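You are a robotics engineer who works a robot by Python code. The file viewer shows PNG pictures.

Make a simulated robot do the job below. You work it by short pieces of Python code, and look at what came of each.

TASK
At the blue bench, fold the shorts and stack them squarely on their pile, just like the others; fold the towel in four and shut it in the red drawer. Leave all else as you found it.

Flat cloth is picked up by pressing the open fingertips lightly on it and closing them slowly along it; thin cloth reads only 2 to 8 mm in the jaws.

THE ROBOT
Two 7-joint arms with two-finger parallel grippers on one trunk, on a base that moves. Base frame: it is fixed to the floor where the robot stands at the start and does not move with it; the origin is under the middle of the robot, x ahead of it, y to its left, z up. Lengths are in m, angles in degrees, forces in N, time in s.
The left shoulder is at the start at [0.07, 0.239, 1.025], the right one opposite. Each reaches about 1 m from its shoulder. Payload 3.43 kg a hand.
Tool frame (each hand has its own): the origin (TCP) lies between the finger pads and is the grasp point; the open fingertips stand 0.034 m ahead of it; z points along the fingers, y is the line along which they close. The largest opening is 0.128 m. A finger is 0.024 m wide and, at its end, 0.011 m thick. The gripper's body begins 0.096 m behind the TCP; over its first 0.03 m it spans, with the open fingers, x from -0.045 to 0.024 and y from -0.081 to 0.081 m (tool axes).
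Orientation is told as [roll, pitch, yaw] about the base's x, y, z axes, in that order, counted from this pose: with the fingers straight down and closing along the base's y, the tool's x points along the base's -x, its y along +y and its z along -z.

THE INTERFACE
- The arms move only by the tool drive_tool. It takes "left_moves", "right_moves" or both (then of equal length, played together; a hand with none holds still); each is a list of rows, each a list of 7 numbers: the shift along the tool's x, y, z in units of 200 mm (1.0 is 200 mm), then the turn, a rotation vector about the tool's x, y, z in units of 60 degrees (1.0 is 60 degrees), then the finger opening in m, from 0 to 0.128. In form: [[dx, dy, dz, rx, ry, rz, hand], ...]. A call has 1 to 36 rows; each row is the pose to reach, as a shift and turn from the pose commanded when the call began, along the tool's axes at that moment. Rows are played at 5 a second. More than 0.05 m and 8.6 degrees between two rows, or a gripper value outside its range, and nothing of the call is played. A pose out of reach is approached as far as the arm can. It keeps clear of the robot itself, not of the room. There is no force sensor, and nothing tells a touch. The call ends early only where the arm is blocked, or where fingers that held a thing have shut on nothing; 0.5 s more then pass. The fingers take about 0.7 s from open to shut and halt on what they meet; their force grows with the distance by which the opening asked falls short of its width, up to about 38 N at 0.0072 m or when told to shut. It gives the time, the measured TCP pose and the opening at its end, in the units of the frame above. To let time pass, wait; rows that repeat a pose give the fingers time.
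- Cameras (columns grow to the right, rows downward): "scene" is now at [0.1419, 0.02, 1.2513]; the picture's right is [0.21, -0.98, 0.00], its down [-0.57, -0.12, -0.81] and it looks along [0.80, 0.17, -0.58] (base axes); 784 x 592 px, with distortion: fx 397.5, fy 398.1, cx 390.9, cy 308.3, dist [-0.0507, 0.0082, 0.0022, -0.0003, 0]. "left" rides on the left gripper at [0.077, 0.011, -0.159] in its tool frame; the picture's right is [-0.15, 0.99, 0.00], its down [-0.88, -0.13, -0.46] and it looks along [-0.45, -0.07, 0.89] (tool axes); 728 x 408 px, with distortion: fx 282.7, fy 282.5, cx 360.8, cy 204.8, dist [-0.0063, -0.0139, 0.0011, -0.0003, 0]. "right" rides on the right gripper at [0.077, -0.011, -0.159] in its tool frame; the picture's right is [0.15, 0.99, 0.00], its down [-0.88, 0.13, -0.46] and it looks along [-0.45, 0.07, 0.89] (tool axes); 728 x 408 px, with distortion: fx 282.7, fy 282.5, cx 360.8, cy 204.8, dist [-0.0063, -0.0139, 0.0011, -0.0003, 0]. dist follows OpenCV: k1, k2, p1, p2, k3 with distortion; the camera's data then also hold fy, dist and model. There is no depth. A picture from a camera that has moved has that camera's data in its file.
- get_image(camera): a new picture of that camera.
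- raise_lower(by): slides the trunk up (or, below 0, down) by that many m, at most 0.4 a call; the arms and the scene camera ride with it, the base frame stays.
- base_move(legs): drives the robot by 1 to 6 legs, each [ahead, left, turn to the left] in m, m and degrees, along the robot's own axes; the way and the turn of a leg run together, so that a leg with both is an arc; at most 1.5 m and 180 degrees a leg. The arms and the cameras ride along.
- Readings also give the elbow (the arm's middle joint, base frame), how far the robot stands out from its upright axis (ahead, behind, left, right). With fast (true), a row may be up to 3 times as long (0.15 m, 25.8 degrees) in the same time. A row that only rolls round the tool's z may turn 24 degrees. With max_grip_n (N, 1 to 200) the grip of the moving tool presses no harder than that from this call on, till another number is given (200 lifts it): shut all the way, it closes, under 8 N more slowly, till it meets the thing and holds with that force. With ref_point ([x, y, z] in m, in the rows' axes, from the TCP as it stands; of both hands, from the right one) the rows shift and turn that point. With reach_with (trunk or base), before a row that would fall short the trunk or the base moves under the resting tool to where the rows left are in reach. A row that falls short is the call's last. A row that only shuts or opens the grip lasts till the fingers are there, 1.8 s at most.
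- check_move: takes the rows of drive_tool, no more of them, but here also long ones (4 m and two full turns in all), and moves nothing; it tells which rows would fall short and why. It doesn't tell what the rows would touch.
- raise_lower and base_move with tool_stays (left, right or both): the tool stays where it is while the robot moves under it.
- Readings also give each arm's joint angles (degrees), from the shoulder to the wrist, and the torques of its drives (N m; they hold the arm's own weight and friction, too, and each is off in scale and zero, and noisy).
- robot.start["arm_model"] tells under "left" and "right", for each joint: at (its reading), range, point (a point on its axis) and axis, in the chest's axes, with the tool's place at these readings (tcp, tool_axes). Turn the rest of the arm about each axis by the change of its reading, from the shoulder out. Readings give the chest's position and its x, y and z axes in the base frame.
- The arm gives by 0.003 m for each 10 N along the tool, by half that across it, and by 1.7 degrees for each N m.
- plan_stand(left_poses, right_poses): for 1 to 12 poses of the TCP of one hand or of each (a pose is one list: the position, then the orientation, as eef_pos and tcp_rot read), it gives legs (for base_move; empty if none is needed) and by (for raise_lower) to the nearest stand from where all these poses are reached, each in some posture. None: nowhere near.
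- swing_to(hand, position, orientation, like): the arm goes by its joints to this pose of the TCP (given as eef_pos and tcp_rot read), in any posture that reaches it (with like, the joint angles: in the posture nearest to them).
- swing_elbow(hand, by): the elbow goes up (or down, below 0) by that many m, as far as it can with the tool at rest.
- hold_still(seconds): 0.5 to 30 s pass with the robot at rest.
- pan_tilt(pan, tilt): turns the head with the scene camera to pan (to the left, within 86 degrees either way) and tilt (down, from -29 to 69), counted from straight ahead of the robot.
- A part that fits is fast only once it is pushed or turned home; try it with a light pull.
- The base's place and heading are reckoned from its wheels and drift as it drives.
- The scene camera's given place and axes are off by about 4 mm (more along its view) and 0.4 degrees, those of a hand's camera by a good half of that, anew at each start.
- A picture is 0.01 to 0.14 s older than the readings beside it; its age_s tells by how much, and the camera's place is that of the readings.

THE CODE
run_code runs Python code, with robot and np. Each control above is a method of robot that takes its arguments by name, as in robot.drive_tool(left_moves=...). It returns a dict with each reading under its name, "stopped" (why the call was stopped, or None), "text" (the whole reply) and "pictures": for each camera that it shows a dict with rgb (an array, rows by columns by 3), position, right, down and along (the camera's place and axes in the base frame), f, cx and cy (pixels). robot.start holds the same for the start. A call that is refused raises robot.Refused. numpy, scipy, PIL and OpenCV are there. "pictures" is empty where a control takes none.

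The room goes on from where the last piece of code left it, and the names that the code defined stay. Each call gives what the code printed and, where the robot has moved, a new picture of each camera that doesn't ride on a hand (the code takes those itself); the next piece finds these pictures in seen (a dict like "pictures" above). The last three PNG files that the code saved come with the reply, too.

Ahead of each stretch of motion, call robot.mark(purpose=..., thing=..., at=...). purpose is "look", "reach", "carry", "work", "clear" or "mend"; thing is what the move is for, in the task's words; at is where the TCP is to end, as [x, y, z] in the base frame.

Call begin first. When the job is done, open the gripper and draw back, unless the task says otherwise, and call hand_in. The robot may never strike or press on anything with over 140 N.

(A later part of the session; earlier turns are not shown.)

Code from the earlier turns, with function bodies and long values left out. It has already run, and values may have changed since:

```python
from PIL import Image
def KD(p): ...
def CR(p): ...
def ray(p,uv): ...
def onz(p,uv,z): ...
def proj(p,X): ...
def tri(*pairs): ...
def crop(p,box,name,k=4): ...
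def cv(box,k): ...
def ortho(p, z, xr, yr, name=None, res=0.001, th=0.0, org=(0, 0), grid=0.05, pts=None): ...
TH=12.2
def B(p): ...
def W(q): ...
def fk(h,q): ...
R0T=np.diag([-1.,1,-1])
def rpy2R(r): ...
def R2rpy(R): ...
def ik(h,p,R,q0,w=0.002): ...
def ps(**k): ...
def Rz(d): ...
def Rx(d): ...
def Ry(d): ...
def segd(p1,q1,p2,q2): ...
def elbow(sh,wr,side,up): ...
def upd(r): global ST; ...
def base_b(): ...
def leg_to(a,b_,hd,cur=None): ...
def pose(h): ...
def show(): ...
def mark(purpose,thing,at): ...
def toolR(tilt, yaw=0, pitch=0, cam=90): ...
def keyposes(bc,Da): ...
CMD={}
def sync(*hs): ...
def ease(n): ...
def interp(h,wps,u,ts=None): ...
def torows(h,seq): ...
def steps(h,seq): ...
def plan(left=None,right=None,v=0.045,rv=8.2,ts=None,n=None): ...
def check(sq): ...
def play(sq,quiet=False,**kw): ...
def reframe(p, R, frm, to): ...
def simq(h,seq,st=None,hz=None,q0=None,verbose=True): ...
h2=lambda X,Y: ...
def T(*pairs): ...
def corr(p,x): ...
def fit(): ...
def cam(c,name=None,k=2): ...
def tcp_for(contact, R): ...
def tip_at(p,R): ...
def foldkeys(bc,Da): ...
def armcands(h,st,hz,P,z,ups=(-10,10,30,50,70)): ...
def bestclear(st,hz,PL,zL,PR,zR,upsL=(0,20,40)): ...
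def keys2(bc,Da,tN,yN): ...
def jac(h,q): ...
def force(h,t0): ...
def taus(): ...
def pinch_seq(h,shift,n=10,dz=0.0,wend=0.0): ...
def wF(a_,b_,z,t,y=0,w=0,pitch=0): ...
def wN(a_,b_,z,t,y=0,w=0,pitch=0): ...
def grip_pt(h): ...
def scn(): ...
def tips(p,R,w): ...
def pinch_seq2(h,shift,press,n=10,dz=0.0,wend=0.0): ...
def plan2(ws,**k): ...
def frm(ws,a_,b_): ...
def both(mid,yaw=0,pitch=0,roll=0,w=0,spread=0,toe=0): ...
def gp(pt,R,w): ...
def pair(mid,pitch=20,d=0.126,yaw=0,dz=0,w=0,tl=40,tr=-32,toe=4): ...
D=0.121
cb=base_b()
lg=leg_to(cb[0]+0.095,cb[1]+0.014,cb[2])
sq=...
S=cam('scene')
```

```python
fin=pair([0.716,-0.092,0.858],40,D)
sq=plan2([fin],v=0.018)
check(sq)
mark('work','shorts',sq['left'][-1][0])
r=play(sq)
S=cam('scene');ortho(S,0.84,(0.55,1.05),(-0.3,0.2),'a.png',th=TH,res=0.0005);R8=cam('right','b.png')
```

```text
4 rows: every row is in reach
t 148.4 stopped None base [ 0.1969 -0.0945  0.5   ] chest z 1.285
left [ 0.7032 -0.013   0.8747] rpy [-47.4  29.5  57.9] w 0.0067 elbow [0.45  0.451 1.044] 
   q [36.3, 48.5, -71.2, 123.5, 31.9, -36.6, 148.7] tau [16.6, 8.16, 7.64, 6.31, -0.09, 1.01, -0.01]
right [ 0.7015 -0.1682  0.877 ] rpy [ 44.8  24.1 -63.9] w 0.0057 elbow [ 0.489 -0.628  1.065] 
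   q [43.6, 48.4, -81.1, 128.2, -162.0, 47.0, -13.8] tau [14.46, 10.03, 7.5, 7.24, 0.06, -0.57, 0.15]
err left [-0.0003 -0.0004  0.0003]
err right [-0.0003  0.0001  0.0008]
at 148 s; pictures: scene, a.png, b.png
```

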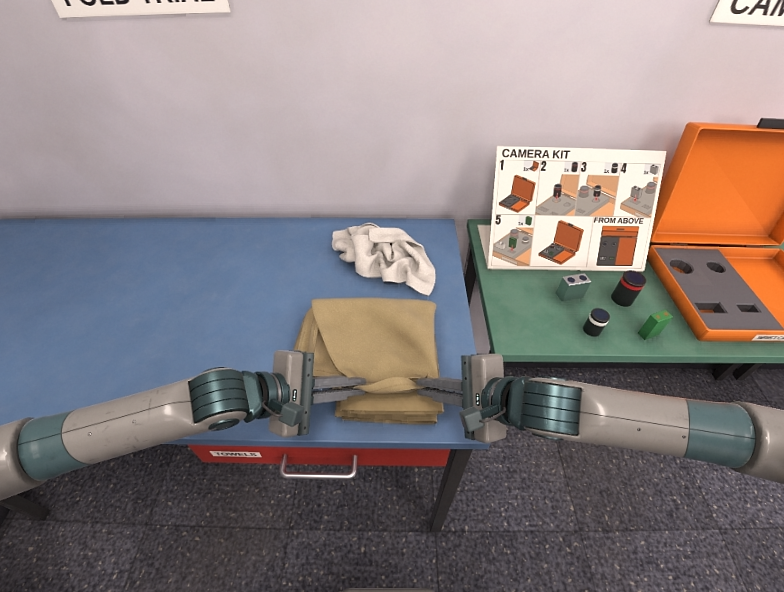

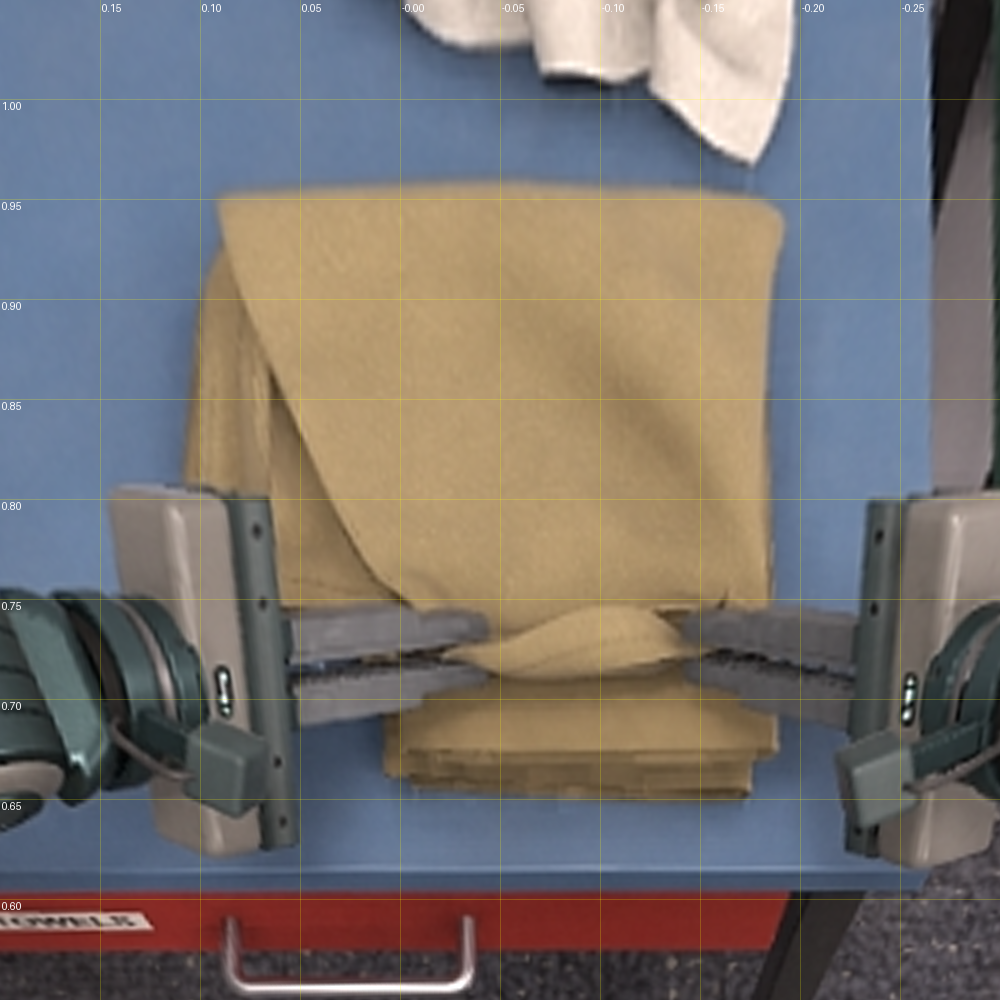

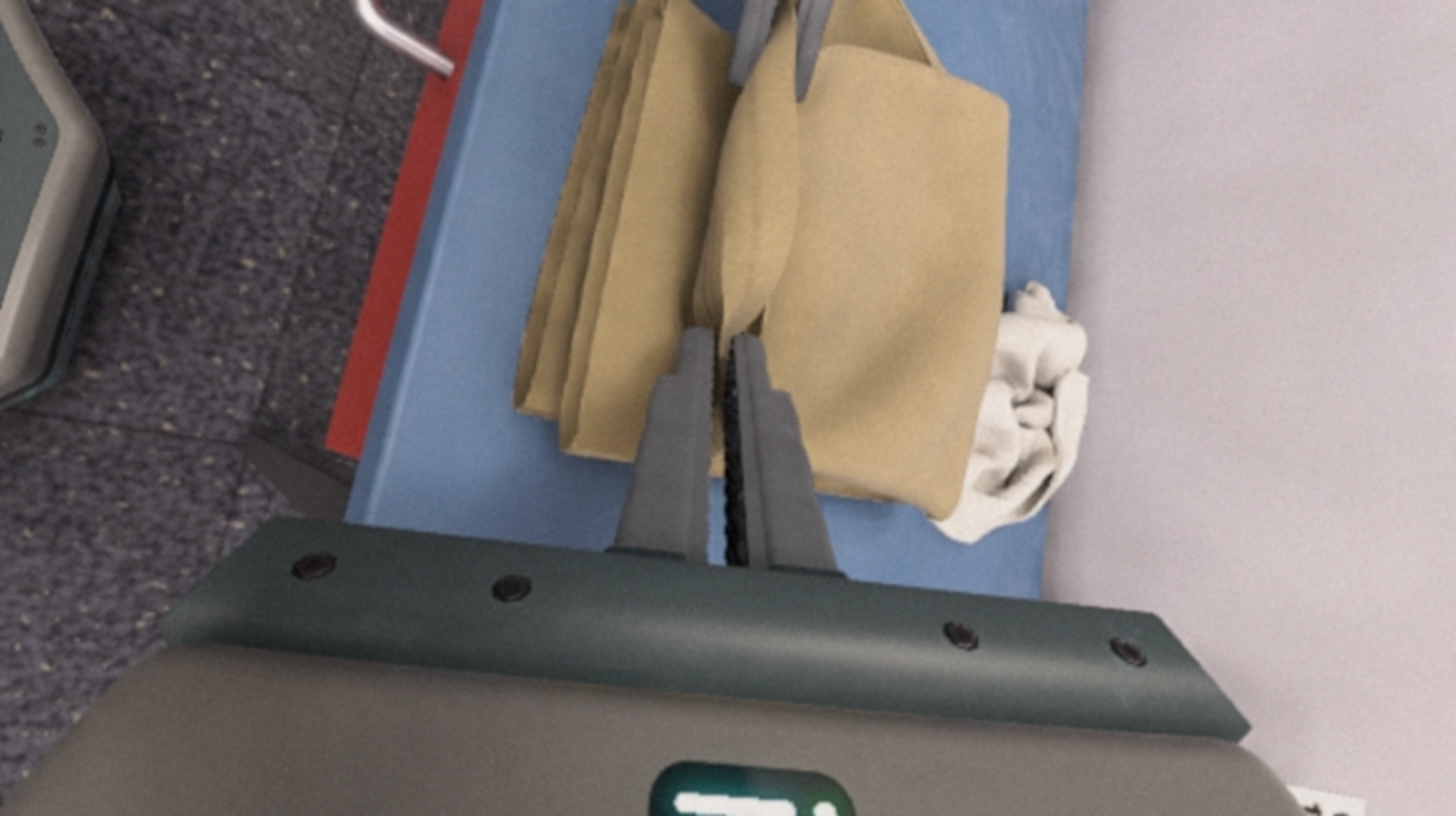

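```python
pl,Rl,_=CMD['left'];pr,Rr,_=CMD['right']
left=[(pl,Rl,0.03),(pl-0.05*Rl[:,2]+[-0.008,0.01,0.0],Rl,0.035),gp([0.72,0.09,0.98],toolR(35,0,25,cam=90),0.05)]
right=[(pr,Rr,0.03),(pr-0.05*Rr[:,2]+[-0.008,-0.01,0.0],Rr,0.035),gp([0.72,-0.26,0.98],toolR(-30,0,25,cam=-90),0.05)]
sq=plan(left=left,right=right,ts=[0.2,0.55,1],n=12)
print([steps(h,sq[h]) for h in sq]);check(sq)
mark('clear','shorts',sq['left'][-1][0])
r=play(sq)
S=cam('scene');ortho(S,0.835,(0.55,1.35),(-0.3,0.2),'a.png',th=TH,res=0.0006);R8=cam('right','b.png');L8=cam('left','c.png')
```

```text
[(np.float64(0.03213876924028664), np.float64(4.185252877202786)), (np.float64(0.030556347005690848), np.float64(3.9313253218467183))]
12 rows: every row is in reach
t 157.1 stopped None base [ 0.1969 -0.0945  0.5   ] chest z 1.2854
left [0.7098 0.1055 1.0012] rpy [-29.6  31.4  73.7] w 0.0488 elbow [0.441 0.525 1.178] 
   q [56.1, 64.8, -68.8, 130.7, 69.7, -49.5, 145.8] tau [16.57, 7.91, 9.67, 3.24, -0.08, 0.91, 0.05]
right [ 0.7093 -0.2725  1.0011] rpy [ 28.2  27.1 -76.4] w 0.0488 elbow [ 0.475 -0.696  1.191] 
   q [62.7, 63.1, -75.8, 134.1, -118.2, 54.3, -22.8] tau [14.75, 8.9, 9.08, 4.08, 0.01, -1.0, 0.14]
err left [-0.0005 -0.0006  0.0004]
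err right [-0.0004  0.0015 -0.0009]
at 157 s; pictures: scene, a.png, b.png, c.png
```

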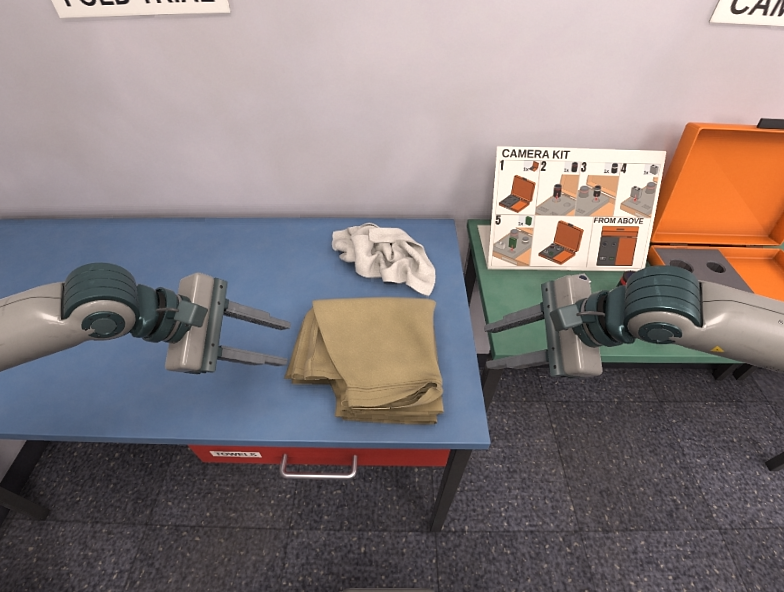

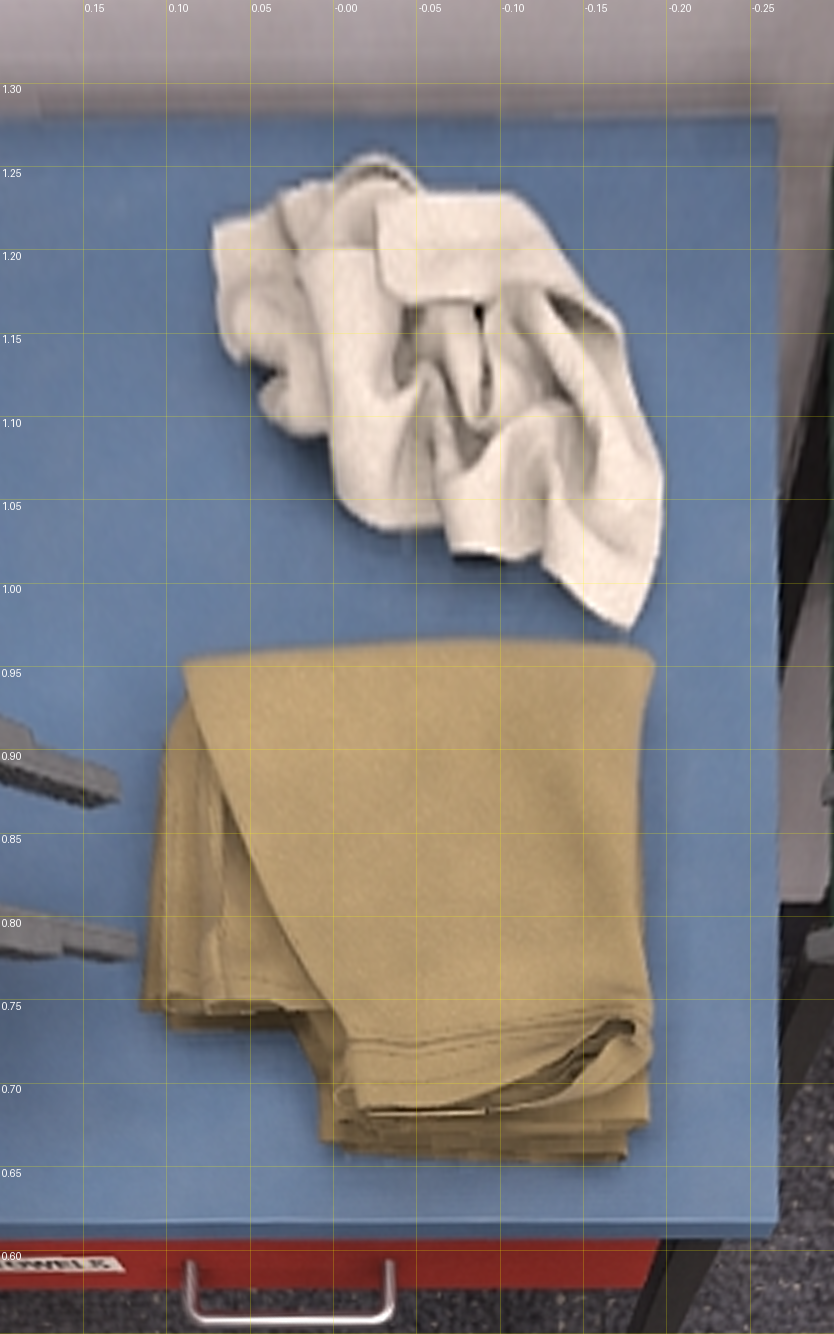

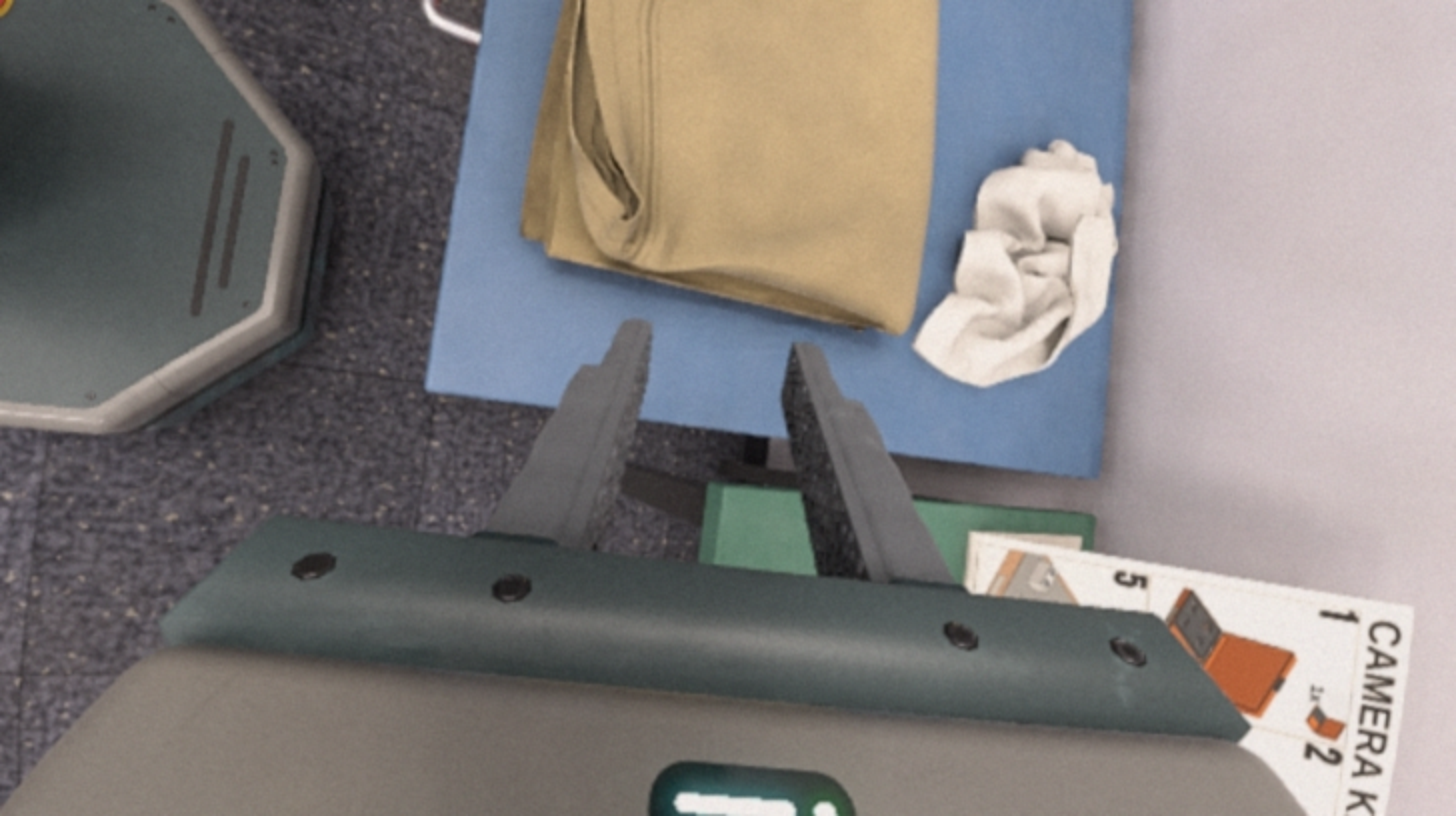

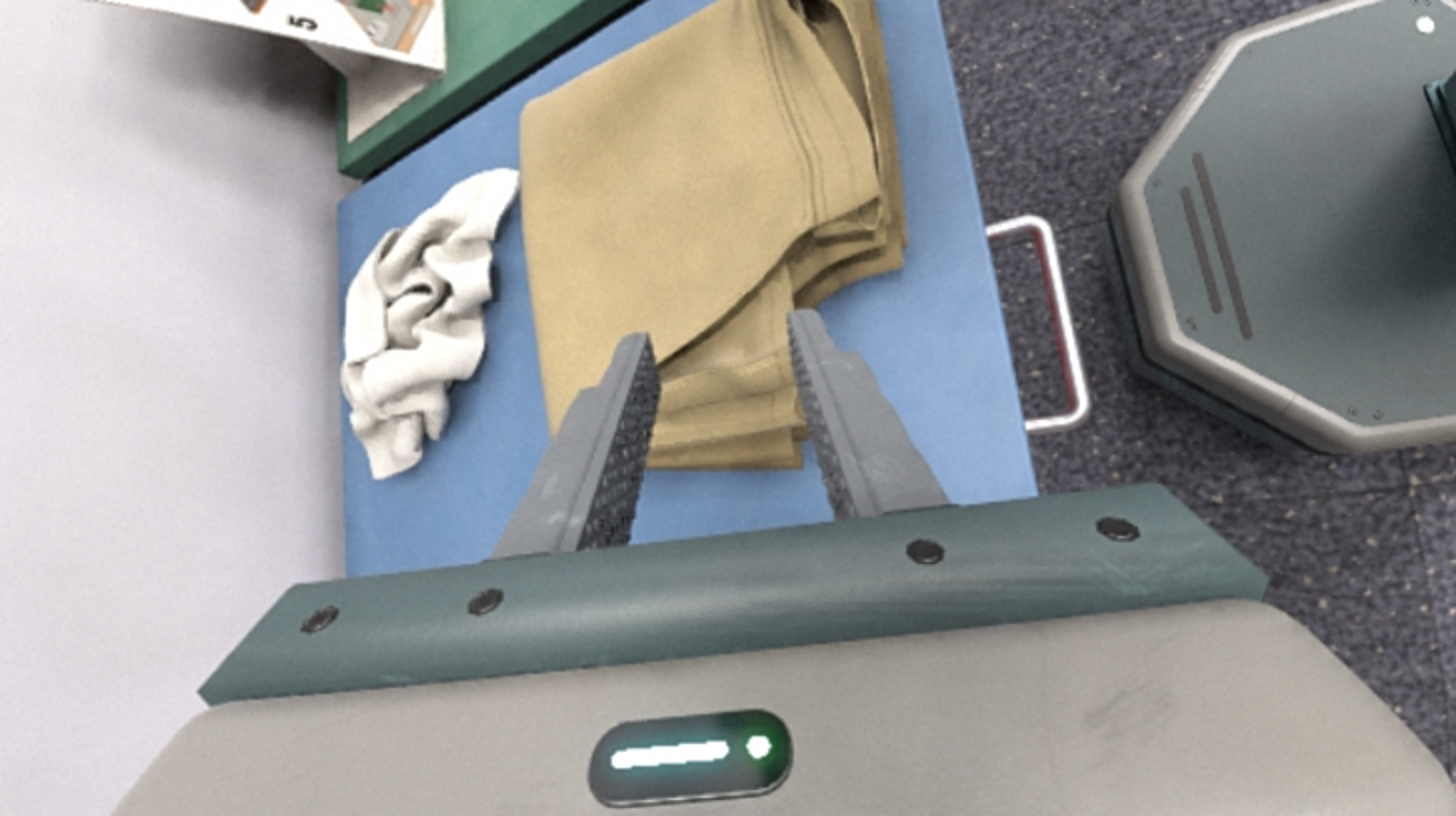

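```python
crop(S,(275,285,455,435),'a.png',7)
crop(R8,(250,0,470,180),'b.png',6)
crop(L8,(250,0,470,250),'c.png',5)
```

```text
at 157 s; pictures: a.png, b.png, c.png
```

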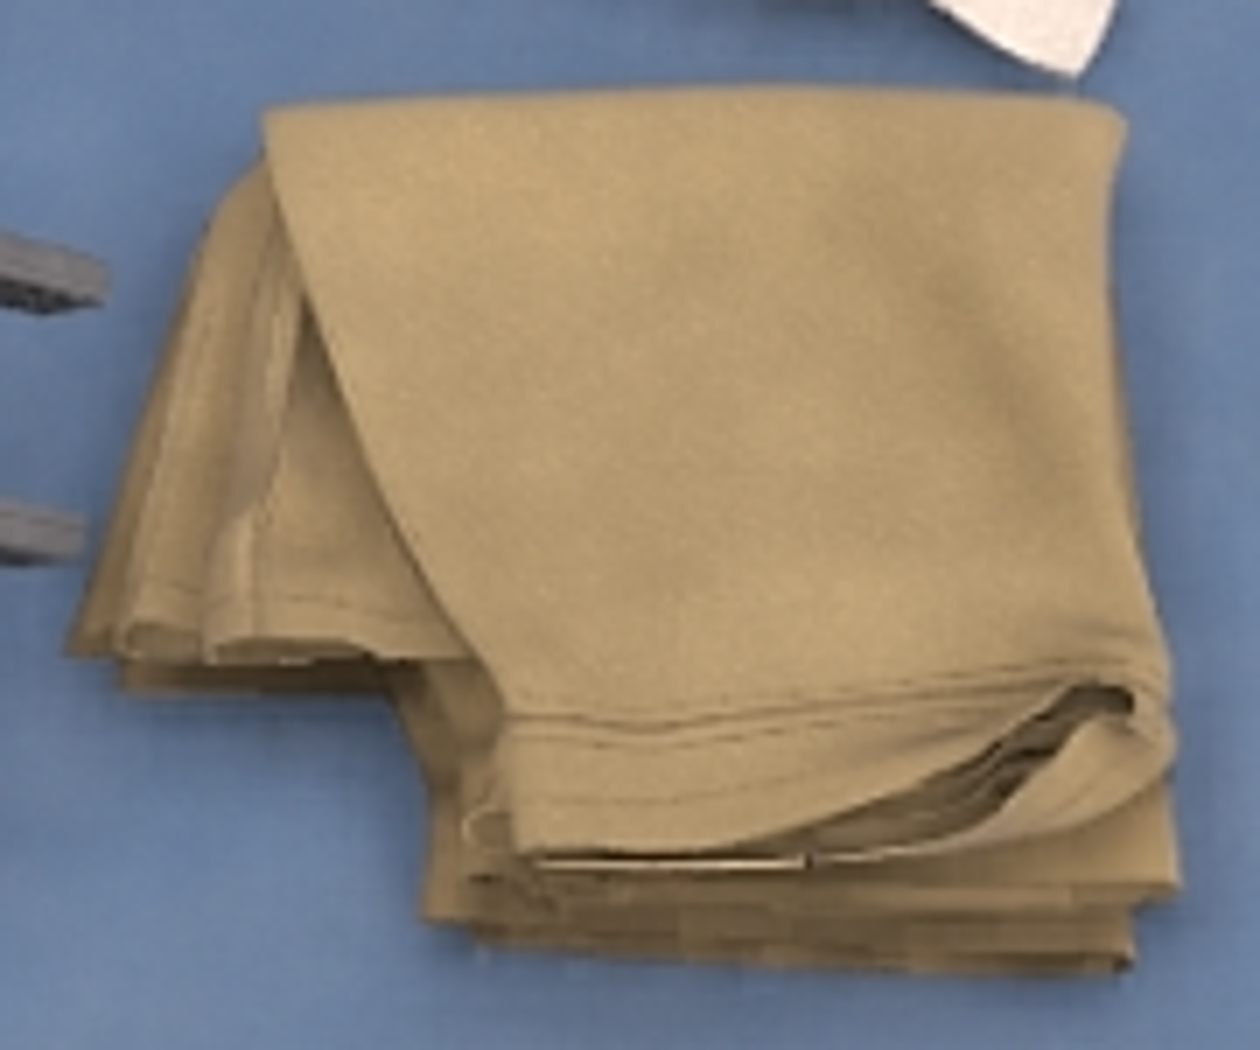

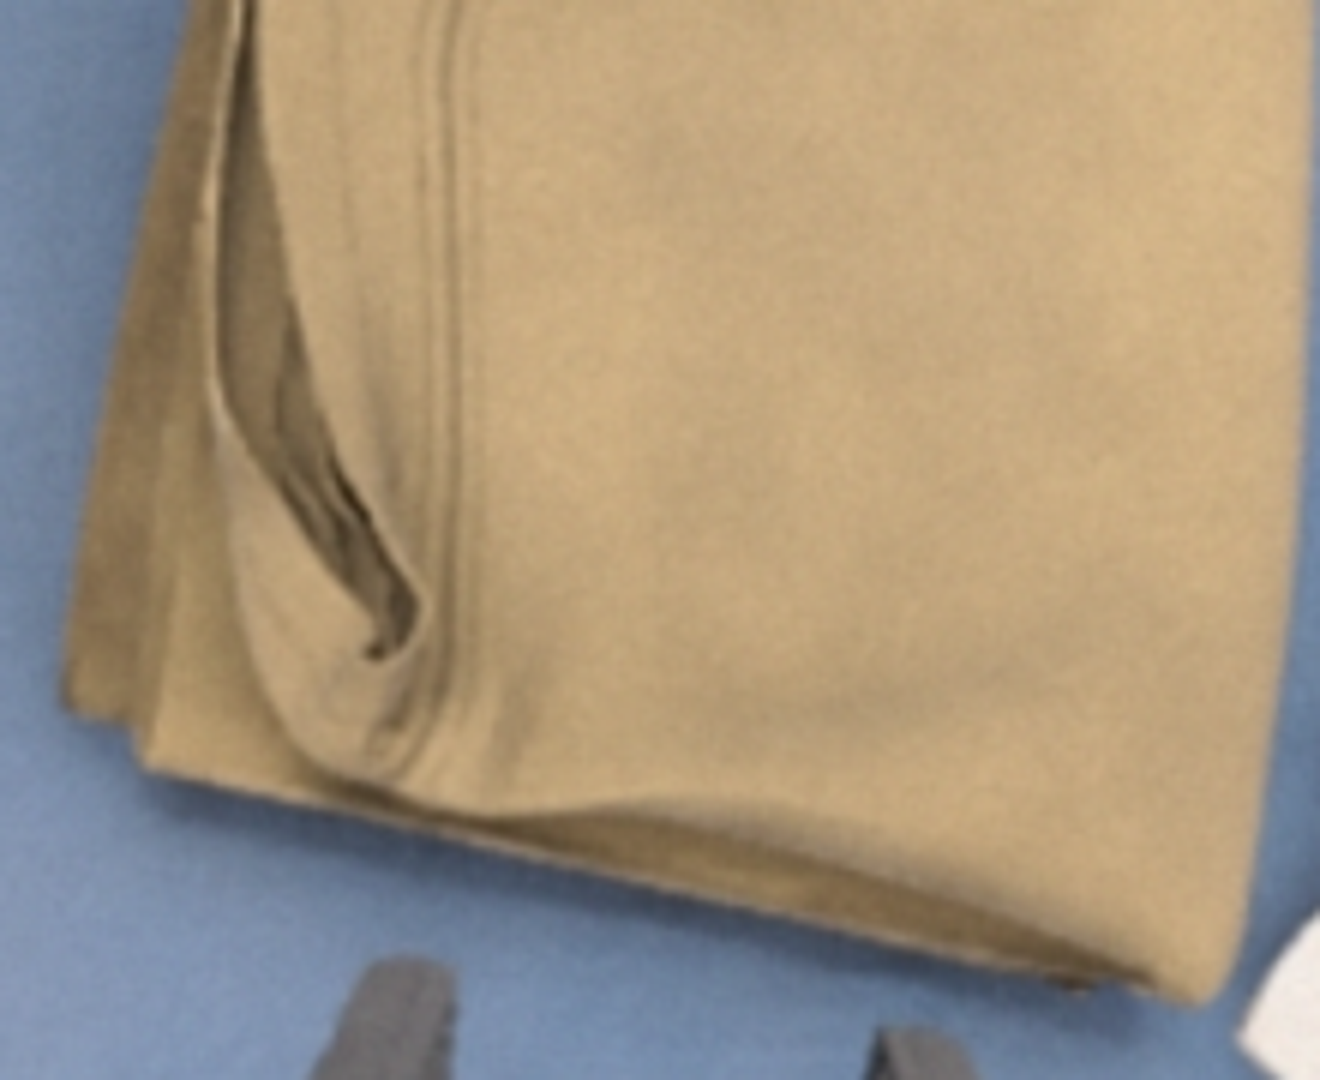

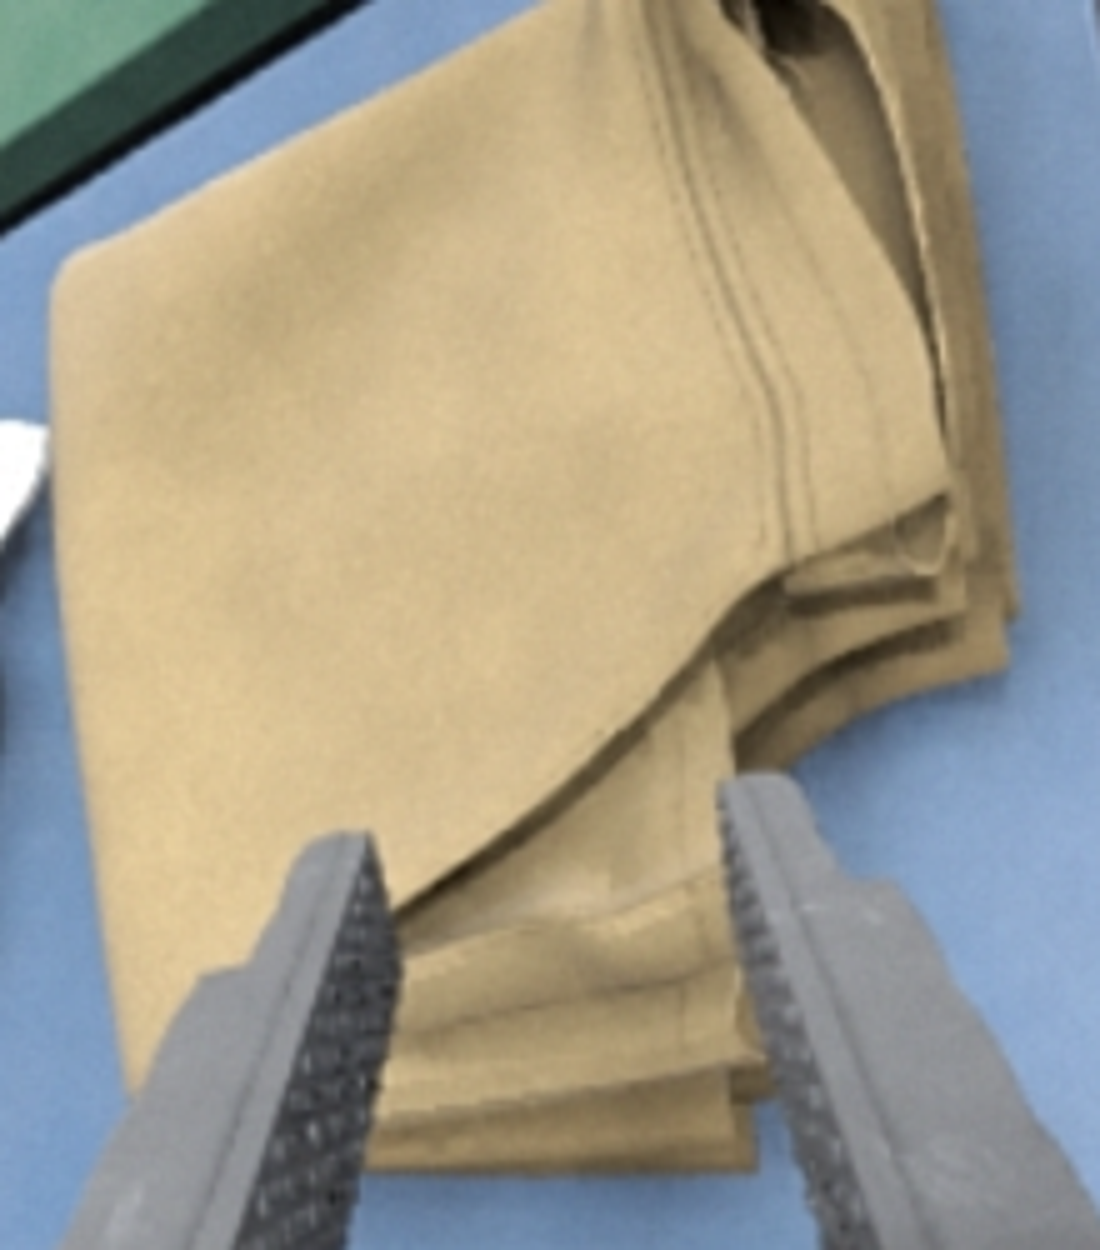

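```python
sa=cv((275,285),7);rb=cv((250,0),6);lc=cv((250,0),5)
print('curl top',T((S,sa(1132,712)),(R8,rb(372,657))))
print('curl back',T((S,sa(1100,680)),(R8,rb(422,605))))
print('waist left',T((S,sa(518,850)),(L8,lc(948,490))))
print('band left',T((S,sa(507,717)),(L8,lc(790,565))))
print('fold right',T((S,sa(1126,118)),(R8,rb(1210,1000)),(L8,lc(62,268))))
print('pile corner',T((S,sa(1180,885)),(R8,rb(145,768))))
print('leg corner',T((S,sa(112,640)),(L8,lc(765,1060))))
```

```text
curl top (array([ 0.7118, -0.1757,  0.8661]), [0.0006, 0.0006])
curl back (array([ 0.7169, -0.167 ,  0.8736]), [0.0008, 0.0008])
waist left (array([ 0.6805, -0.0167,  0.8462]), [0.0007, 0.0007])
band left (array([ 0.7182, -0.0108,  0.8491]), [0.0006, 0.0006])
fold right (array([ 0.9379, -0.1896,  0.8542]), [0.0016, 0.0013, 0.0028])
pile corner (array([ 0.6854, -0.1919,  0.82  ]), [0.0008, 0.0008])
leg corner (array([0.745 , 0.1021, 0.8409]), [0.0, 0.0])
at 157 s; pictures: none, as the robot has not moved
```

```python
def cropg(p,box,name,k=6,lo=60,hi=255,g=1.6):
    im=p['rgb'][box[1]:box[3],box[0]:box[2]].astype(float);im=(np.clip((im-lo)/(hi-lo),0,1)**g*255).astype(np.uint8)
    Image.fromarray(im).resize(((box[2]-box[0])*k,(box[3]-box[1])*k),Image.BICUBIC).save(name)
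cropg(S,(322,212,446,304),'a.png',10)
cropg(R8,(445,60,570,200),'b.png',8)
cropg(L8,(160,75,270,245),'c.png',7)
St,Rt,Lt=S,R8,L8
```

```text
at 157 s; pictures: a.png, b.png, c.png
```

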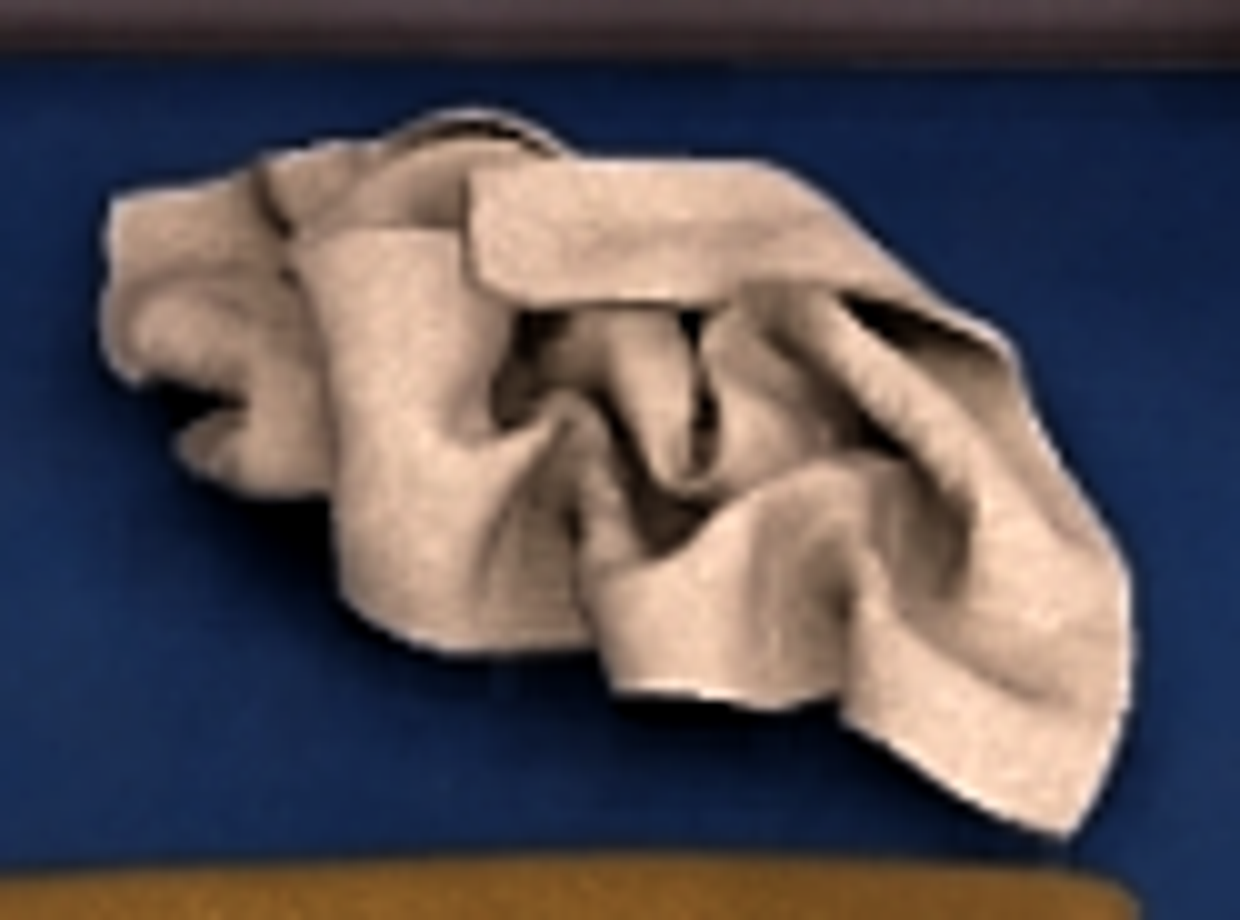

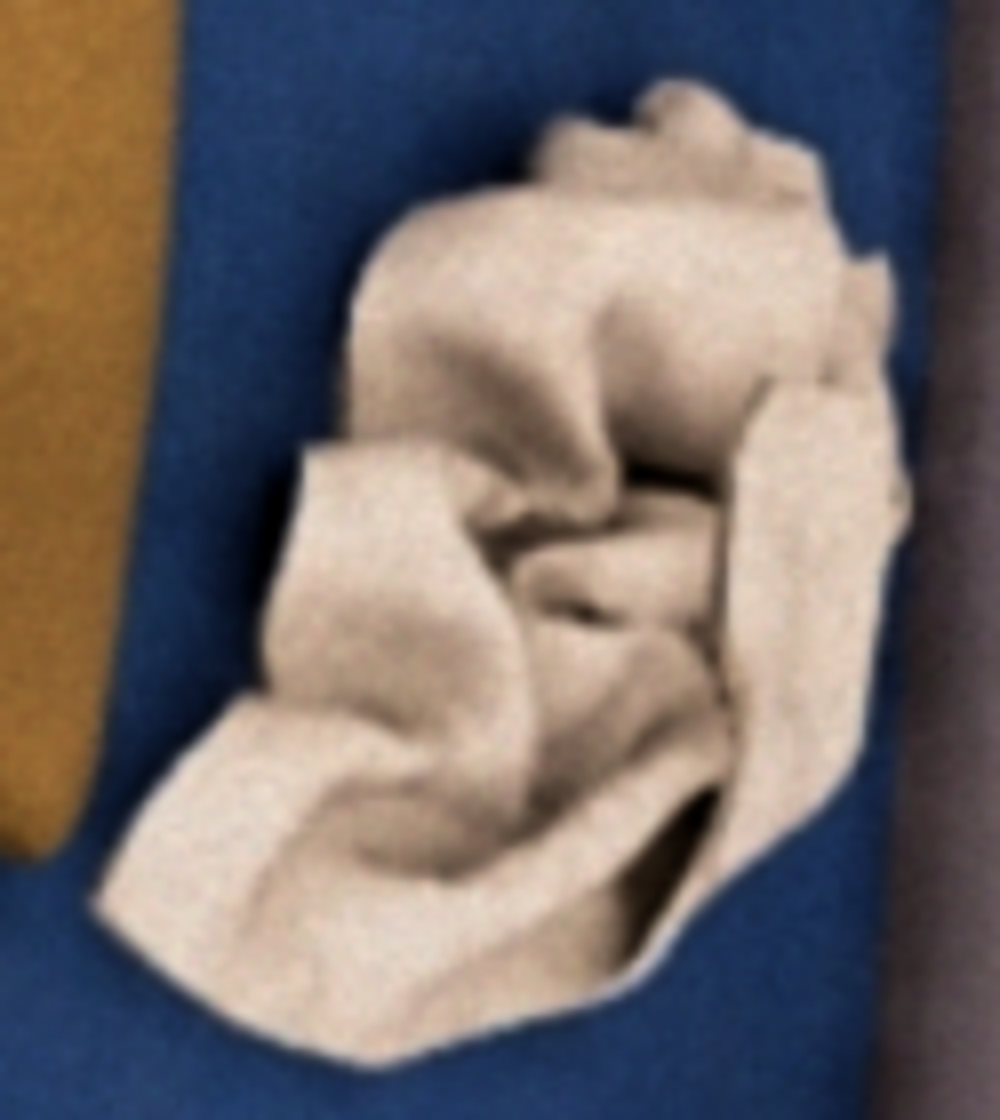

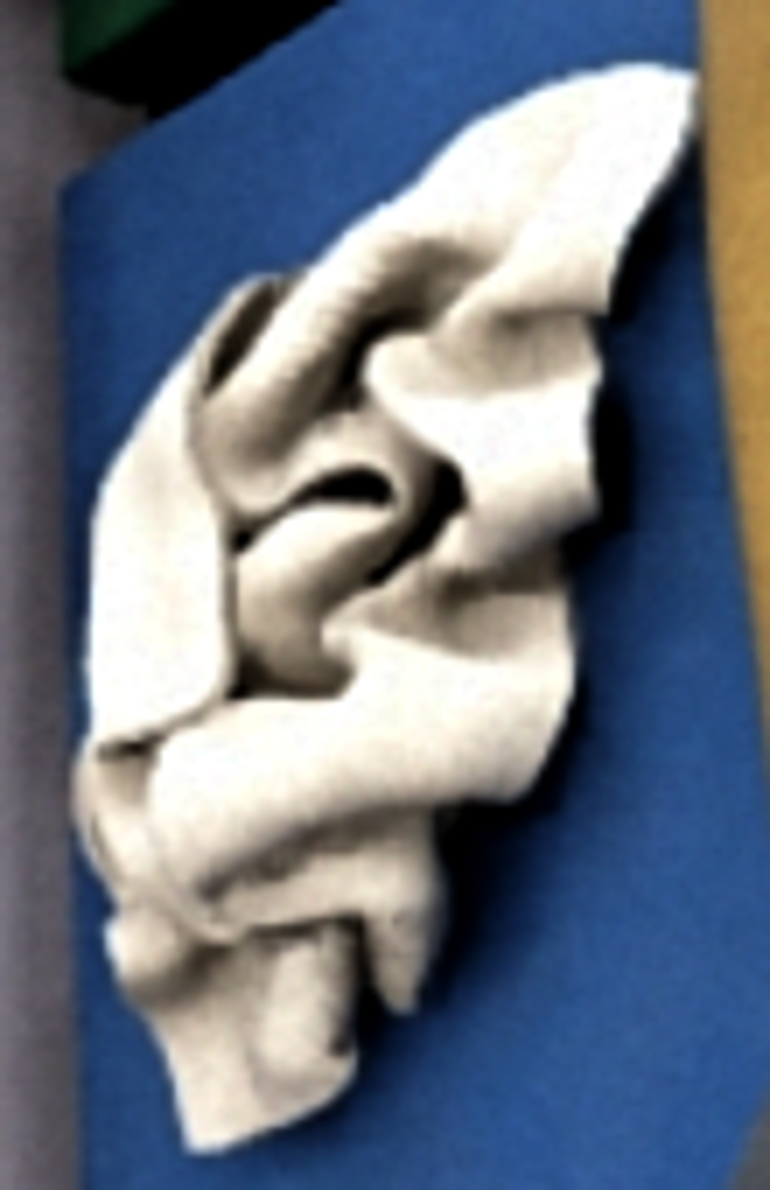

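```python
sa=cv((322,212),10);rb=cv((445,60),8);lc=cv((160,75),7)
P={}
P['c1']=T((St,sa(1072,838)),(Rt,rb(93,905)))
P['e1']=T((St,sa(1130,590)),(Rt,rb(375,1068)))
P['e2']=T((St,sa(1010,350)),(Rt,rb(635,985)),(Lt,lc(255,275)))
P['e3']=T((St,sa(835,287)),(Rt,rb(730,850)),(Lt,lc(190,385)))
P['e4']=T((St,sa(520,303)),(Rt,rb(738,440)),(Lt,lc(235,680)))
P['c3']=T((St,sa(470,255)),(Rt,rb(770,380)),(Lt,lc(165,735)))
P['c3b']=T((St,sa(472,172)),(Rt,rb(860,388)),(Lt,lc(95,745)))
P['f']=T((St,sa(765,162)),(Rt,rb(862,760)),(Lt,lc(100,490)))
P['c2']=T((St,sa(112,197)),(Rt,rb(818,155)),(Lt,lc(188,1152)))
P['n1']=T((St,sa(843,715)),(Rt,rb(245,697)),(Lt,lc(608,310)))
P['n2']=T((St,sa(612,692)),(Rt,rb(305,450)),(Lt,lc(598,515)))
for k,v in P.items():print(k,v)
ks=['c1','e1','e2','e3','e4','c3','c3b']
print(np.cumsum([np.linalg.norm(P[a_][0]-P[b_][0]) for a_,b_ in zip(ks,ks[1:])]))
```

```text
c1 (array([ 1.0027, -0.1822,  0.8035]), [0.0008, 0.0008])
e1 (array([ 1.0931, -0.2028,  0.8069]), [0.0022, 0.0022])
e2 (array([ 1.1634, -0.1723,  0.8293]), [0.0024, 0.0017, 0.0041])
e3 (array([ 1.1727, -0.1329,  0.8434]), [0.0081, 0.0055, 0.005])
e4 (array([ 1.1546, -0.0425,  0.8472]), [0.0002, 0.0011, 0.0012])
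c3 (array([ 1.162 , -0.0279,  0.8563]), [0.0016, 0.007, 0.0067])
c3b (array([ 1.1809, -0.0275,  0.8668]), [0.0028, 0.0069, 0.0048])
f (array([ 1.2052, -0.109 ,  0.8556]), [0.0023, 0.002, 0.0017])
c2 (array([1.2486, 0.0789, 0.8099]), [0.0002, 0.0027, 0.0029])
n1 (array([ 1.0414, -0.1268,  0.8074]), [0.0003, 0.0021, 0.0019])
n2 (array([ 1.0458, -0.0687,  0.8116]), [0.0008, 0.0008, 0.0015])
[0.0928 0.1726 0.2155 0.3078 0.3265 0.3481]
at 157 s; pictures: none, as the robot has not moved
```

```python
def toolP(pitch,yaw=0,cam=180,tilt=0):
    # closing axis across (along b, turned by yaw); pitch>0: hand nearer to me than the fingertips
    return Rz(yaw)@Ry(-pitch)@Rx(-tilt)@Rz(cam)@R0T
RS=toolP(15,5)
def cp(c_,R,w): return (tcp_for(c_,R),R,w)
sq=plan(right=[cp([0.765,-0.175,0.905],RS,0.016),cp([0.756,-0.166,0.853],RS,0.016)],ts=[0.75,1])
check(sq);simq('right',sq['right'])
mark('mend','shorts',sq['right'][-1][0])
r=play(sq,quiet=True);T0=taus()
sq=plan(right=[cp([0.735,-0.166,0.848],RS,0.016),cp([0.712,-0.166,0.838],RS,0.016),cp([0.693,-0.166,0.829],RS,0.016)],n=9)
r=play(sq);print(force('right',T0['right']))
S=cam('scene');crop(S,(275,285,475,455),'a.png',6);R8=cam('right','b.png');L8=cam('left','c.png')
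```

```text
18 rows: every row is in reach
2 [  63.   56.  -74.  132. -123.   62.   -6.] 0.0 [ 0.51 -0.67  1.17]
5 [  62.   45.  -73.  129. -129.   78.   22.] 0.0 [ 0.56 -0.61  1.14]
8 [  61.   35.  -72.  123. -130.   91.   45.] 0.0 [ 0.59 -0.55  1.12]
11 [  59.   28.  -69.  115. -129.  100.   65.] 0.0 [ 0.61 -0.5   1.09]
14 [  56.   26.  -70.  112. -132.   99.   70.] 0.0 [ 0.6  -0.49  1.07]
17 [  54.   26.  -71.  111. -134.   97.   70.] 0.0 [ 0.6  -0.49  1.06]
t 163.9 stopped None base [ 0.1971 -0.0946  0.5   ] chest z 1.2857
left [0.7096 0.1063 1.0007] rpy [-29.6  31.4  73.7] w 0.0488 elbow [0.441 0.525 1.179] 
   q [56.1, 64.8, -68.8, 130.8, 69.6, -49.4, 145.8] tau [16.82, 8.24, 9.98, 3.4, 0.04, 0.86, -0.09]
right [ 0.698  -0.1637  0.8709] rpy [   0.1   15.8 -175.2] w 0.0152 elbow [ 0.581 -0.499  1.042] 
   q [50.5, 27.8, -75.1, 121.7, -138.6, 100.0, 78.2] tau [9.42, 4.75, 1.8, 5.39, 2.49, -0.25, 0.1]
err right [0.0032 0.0021 0.0062]
[ 6.1 -0.8 16.9]
at 166 s; pictures: scene, a.png, b.png, c.png
```

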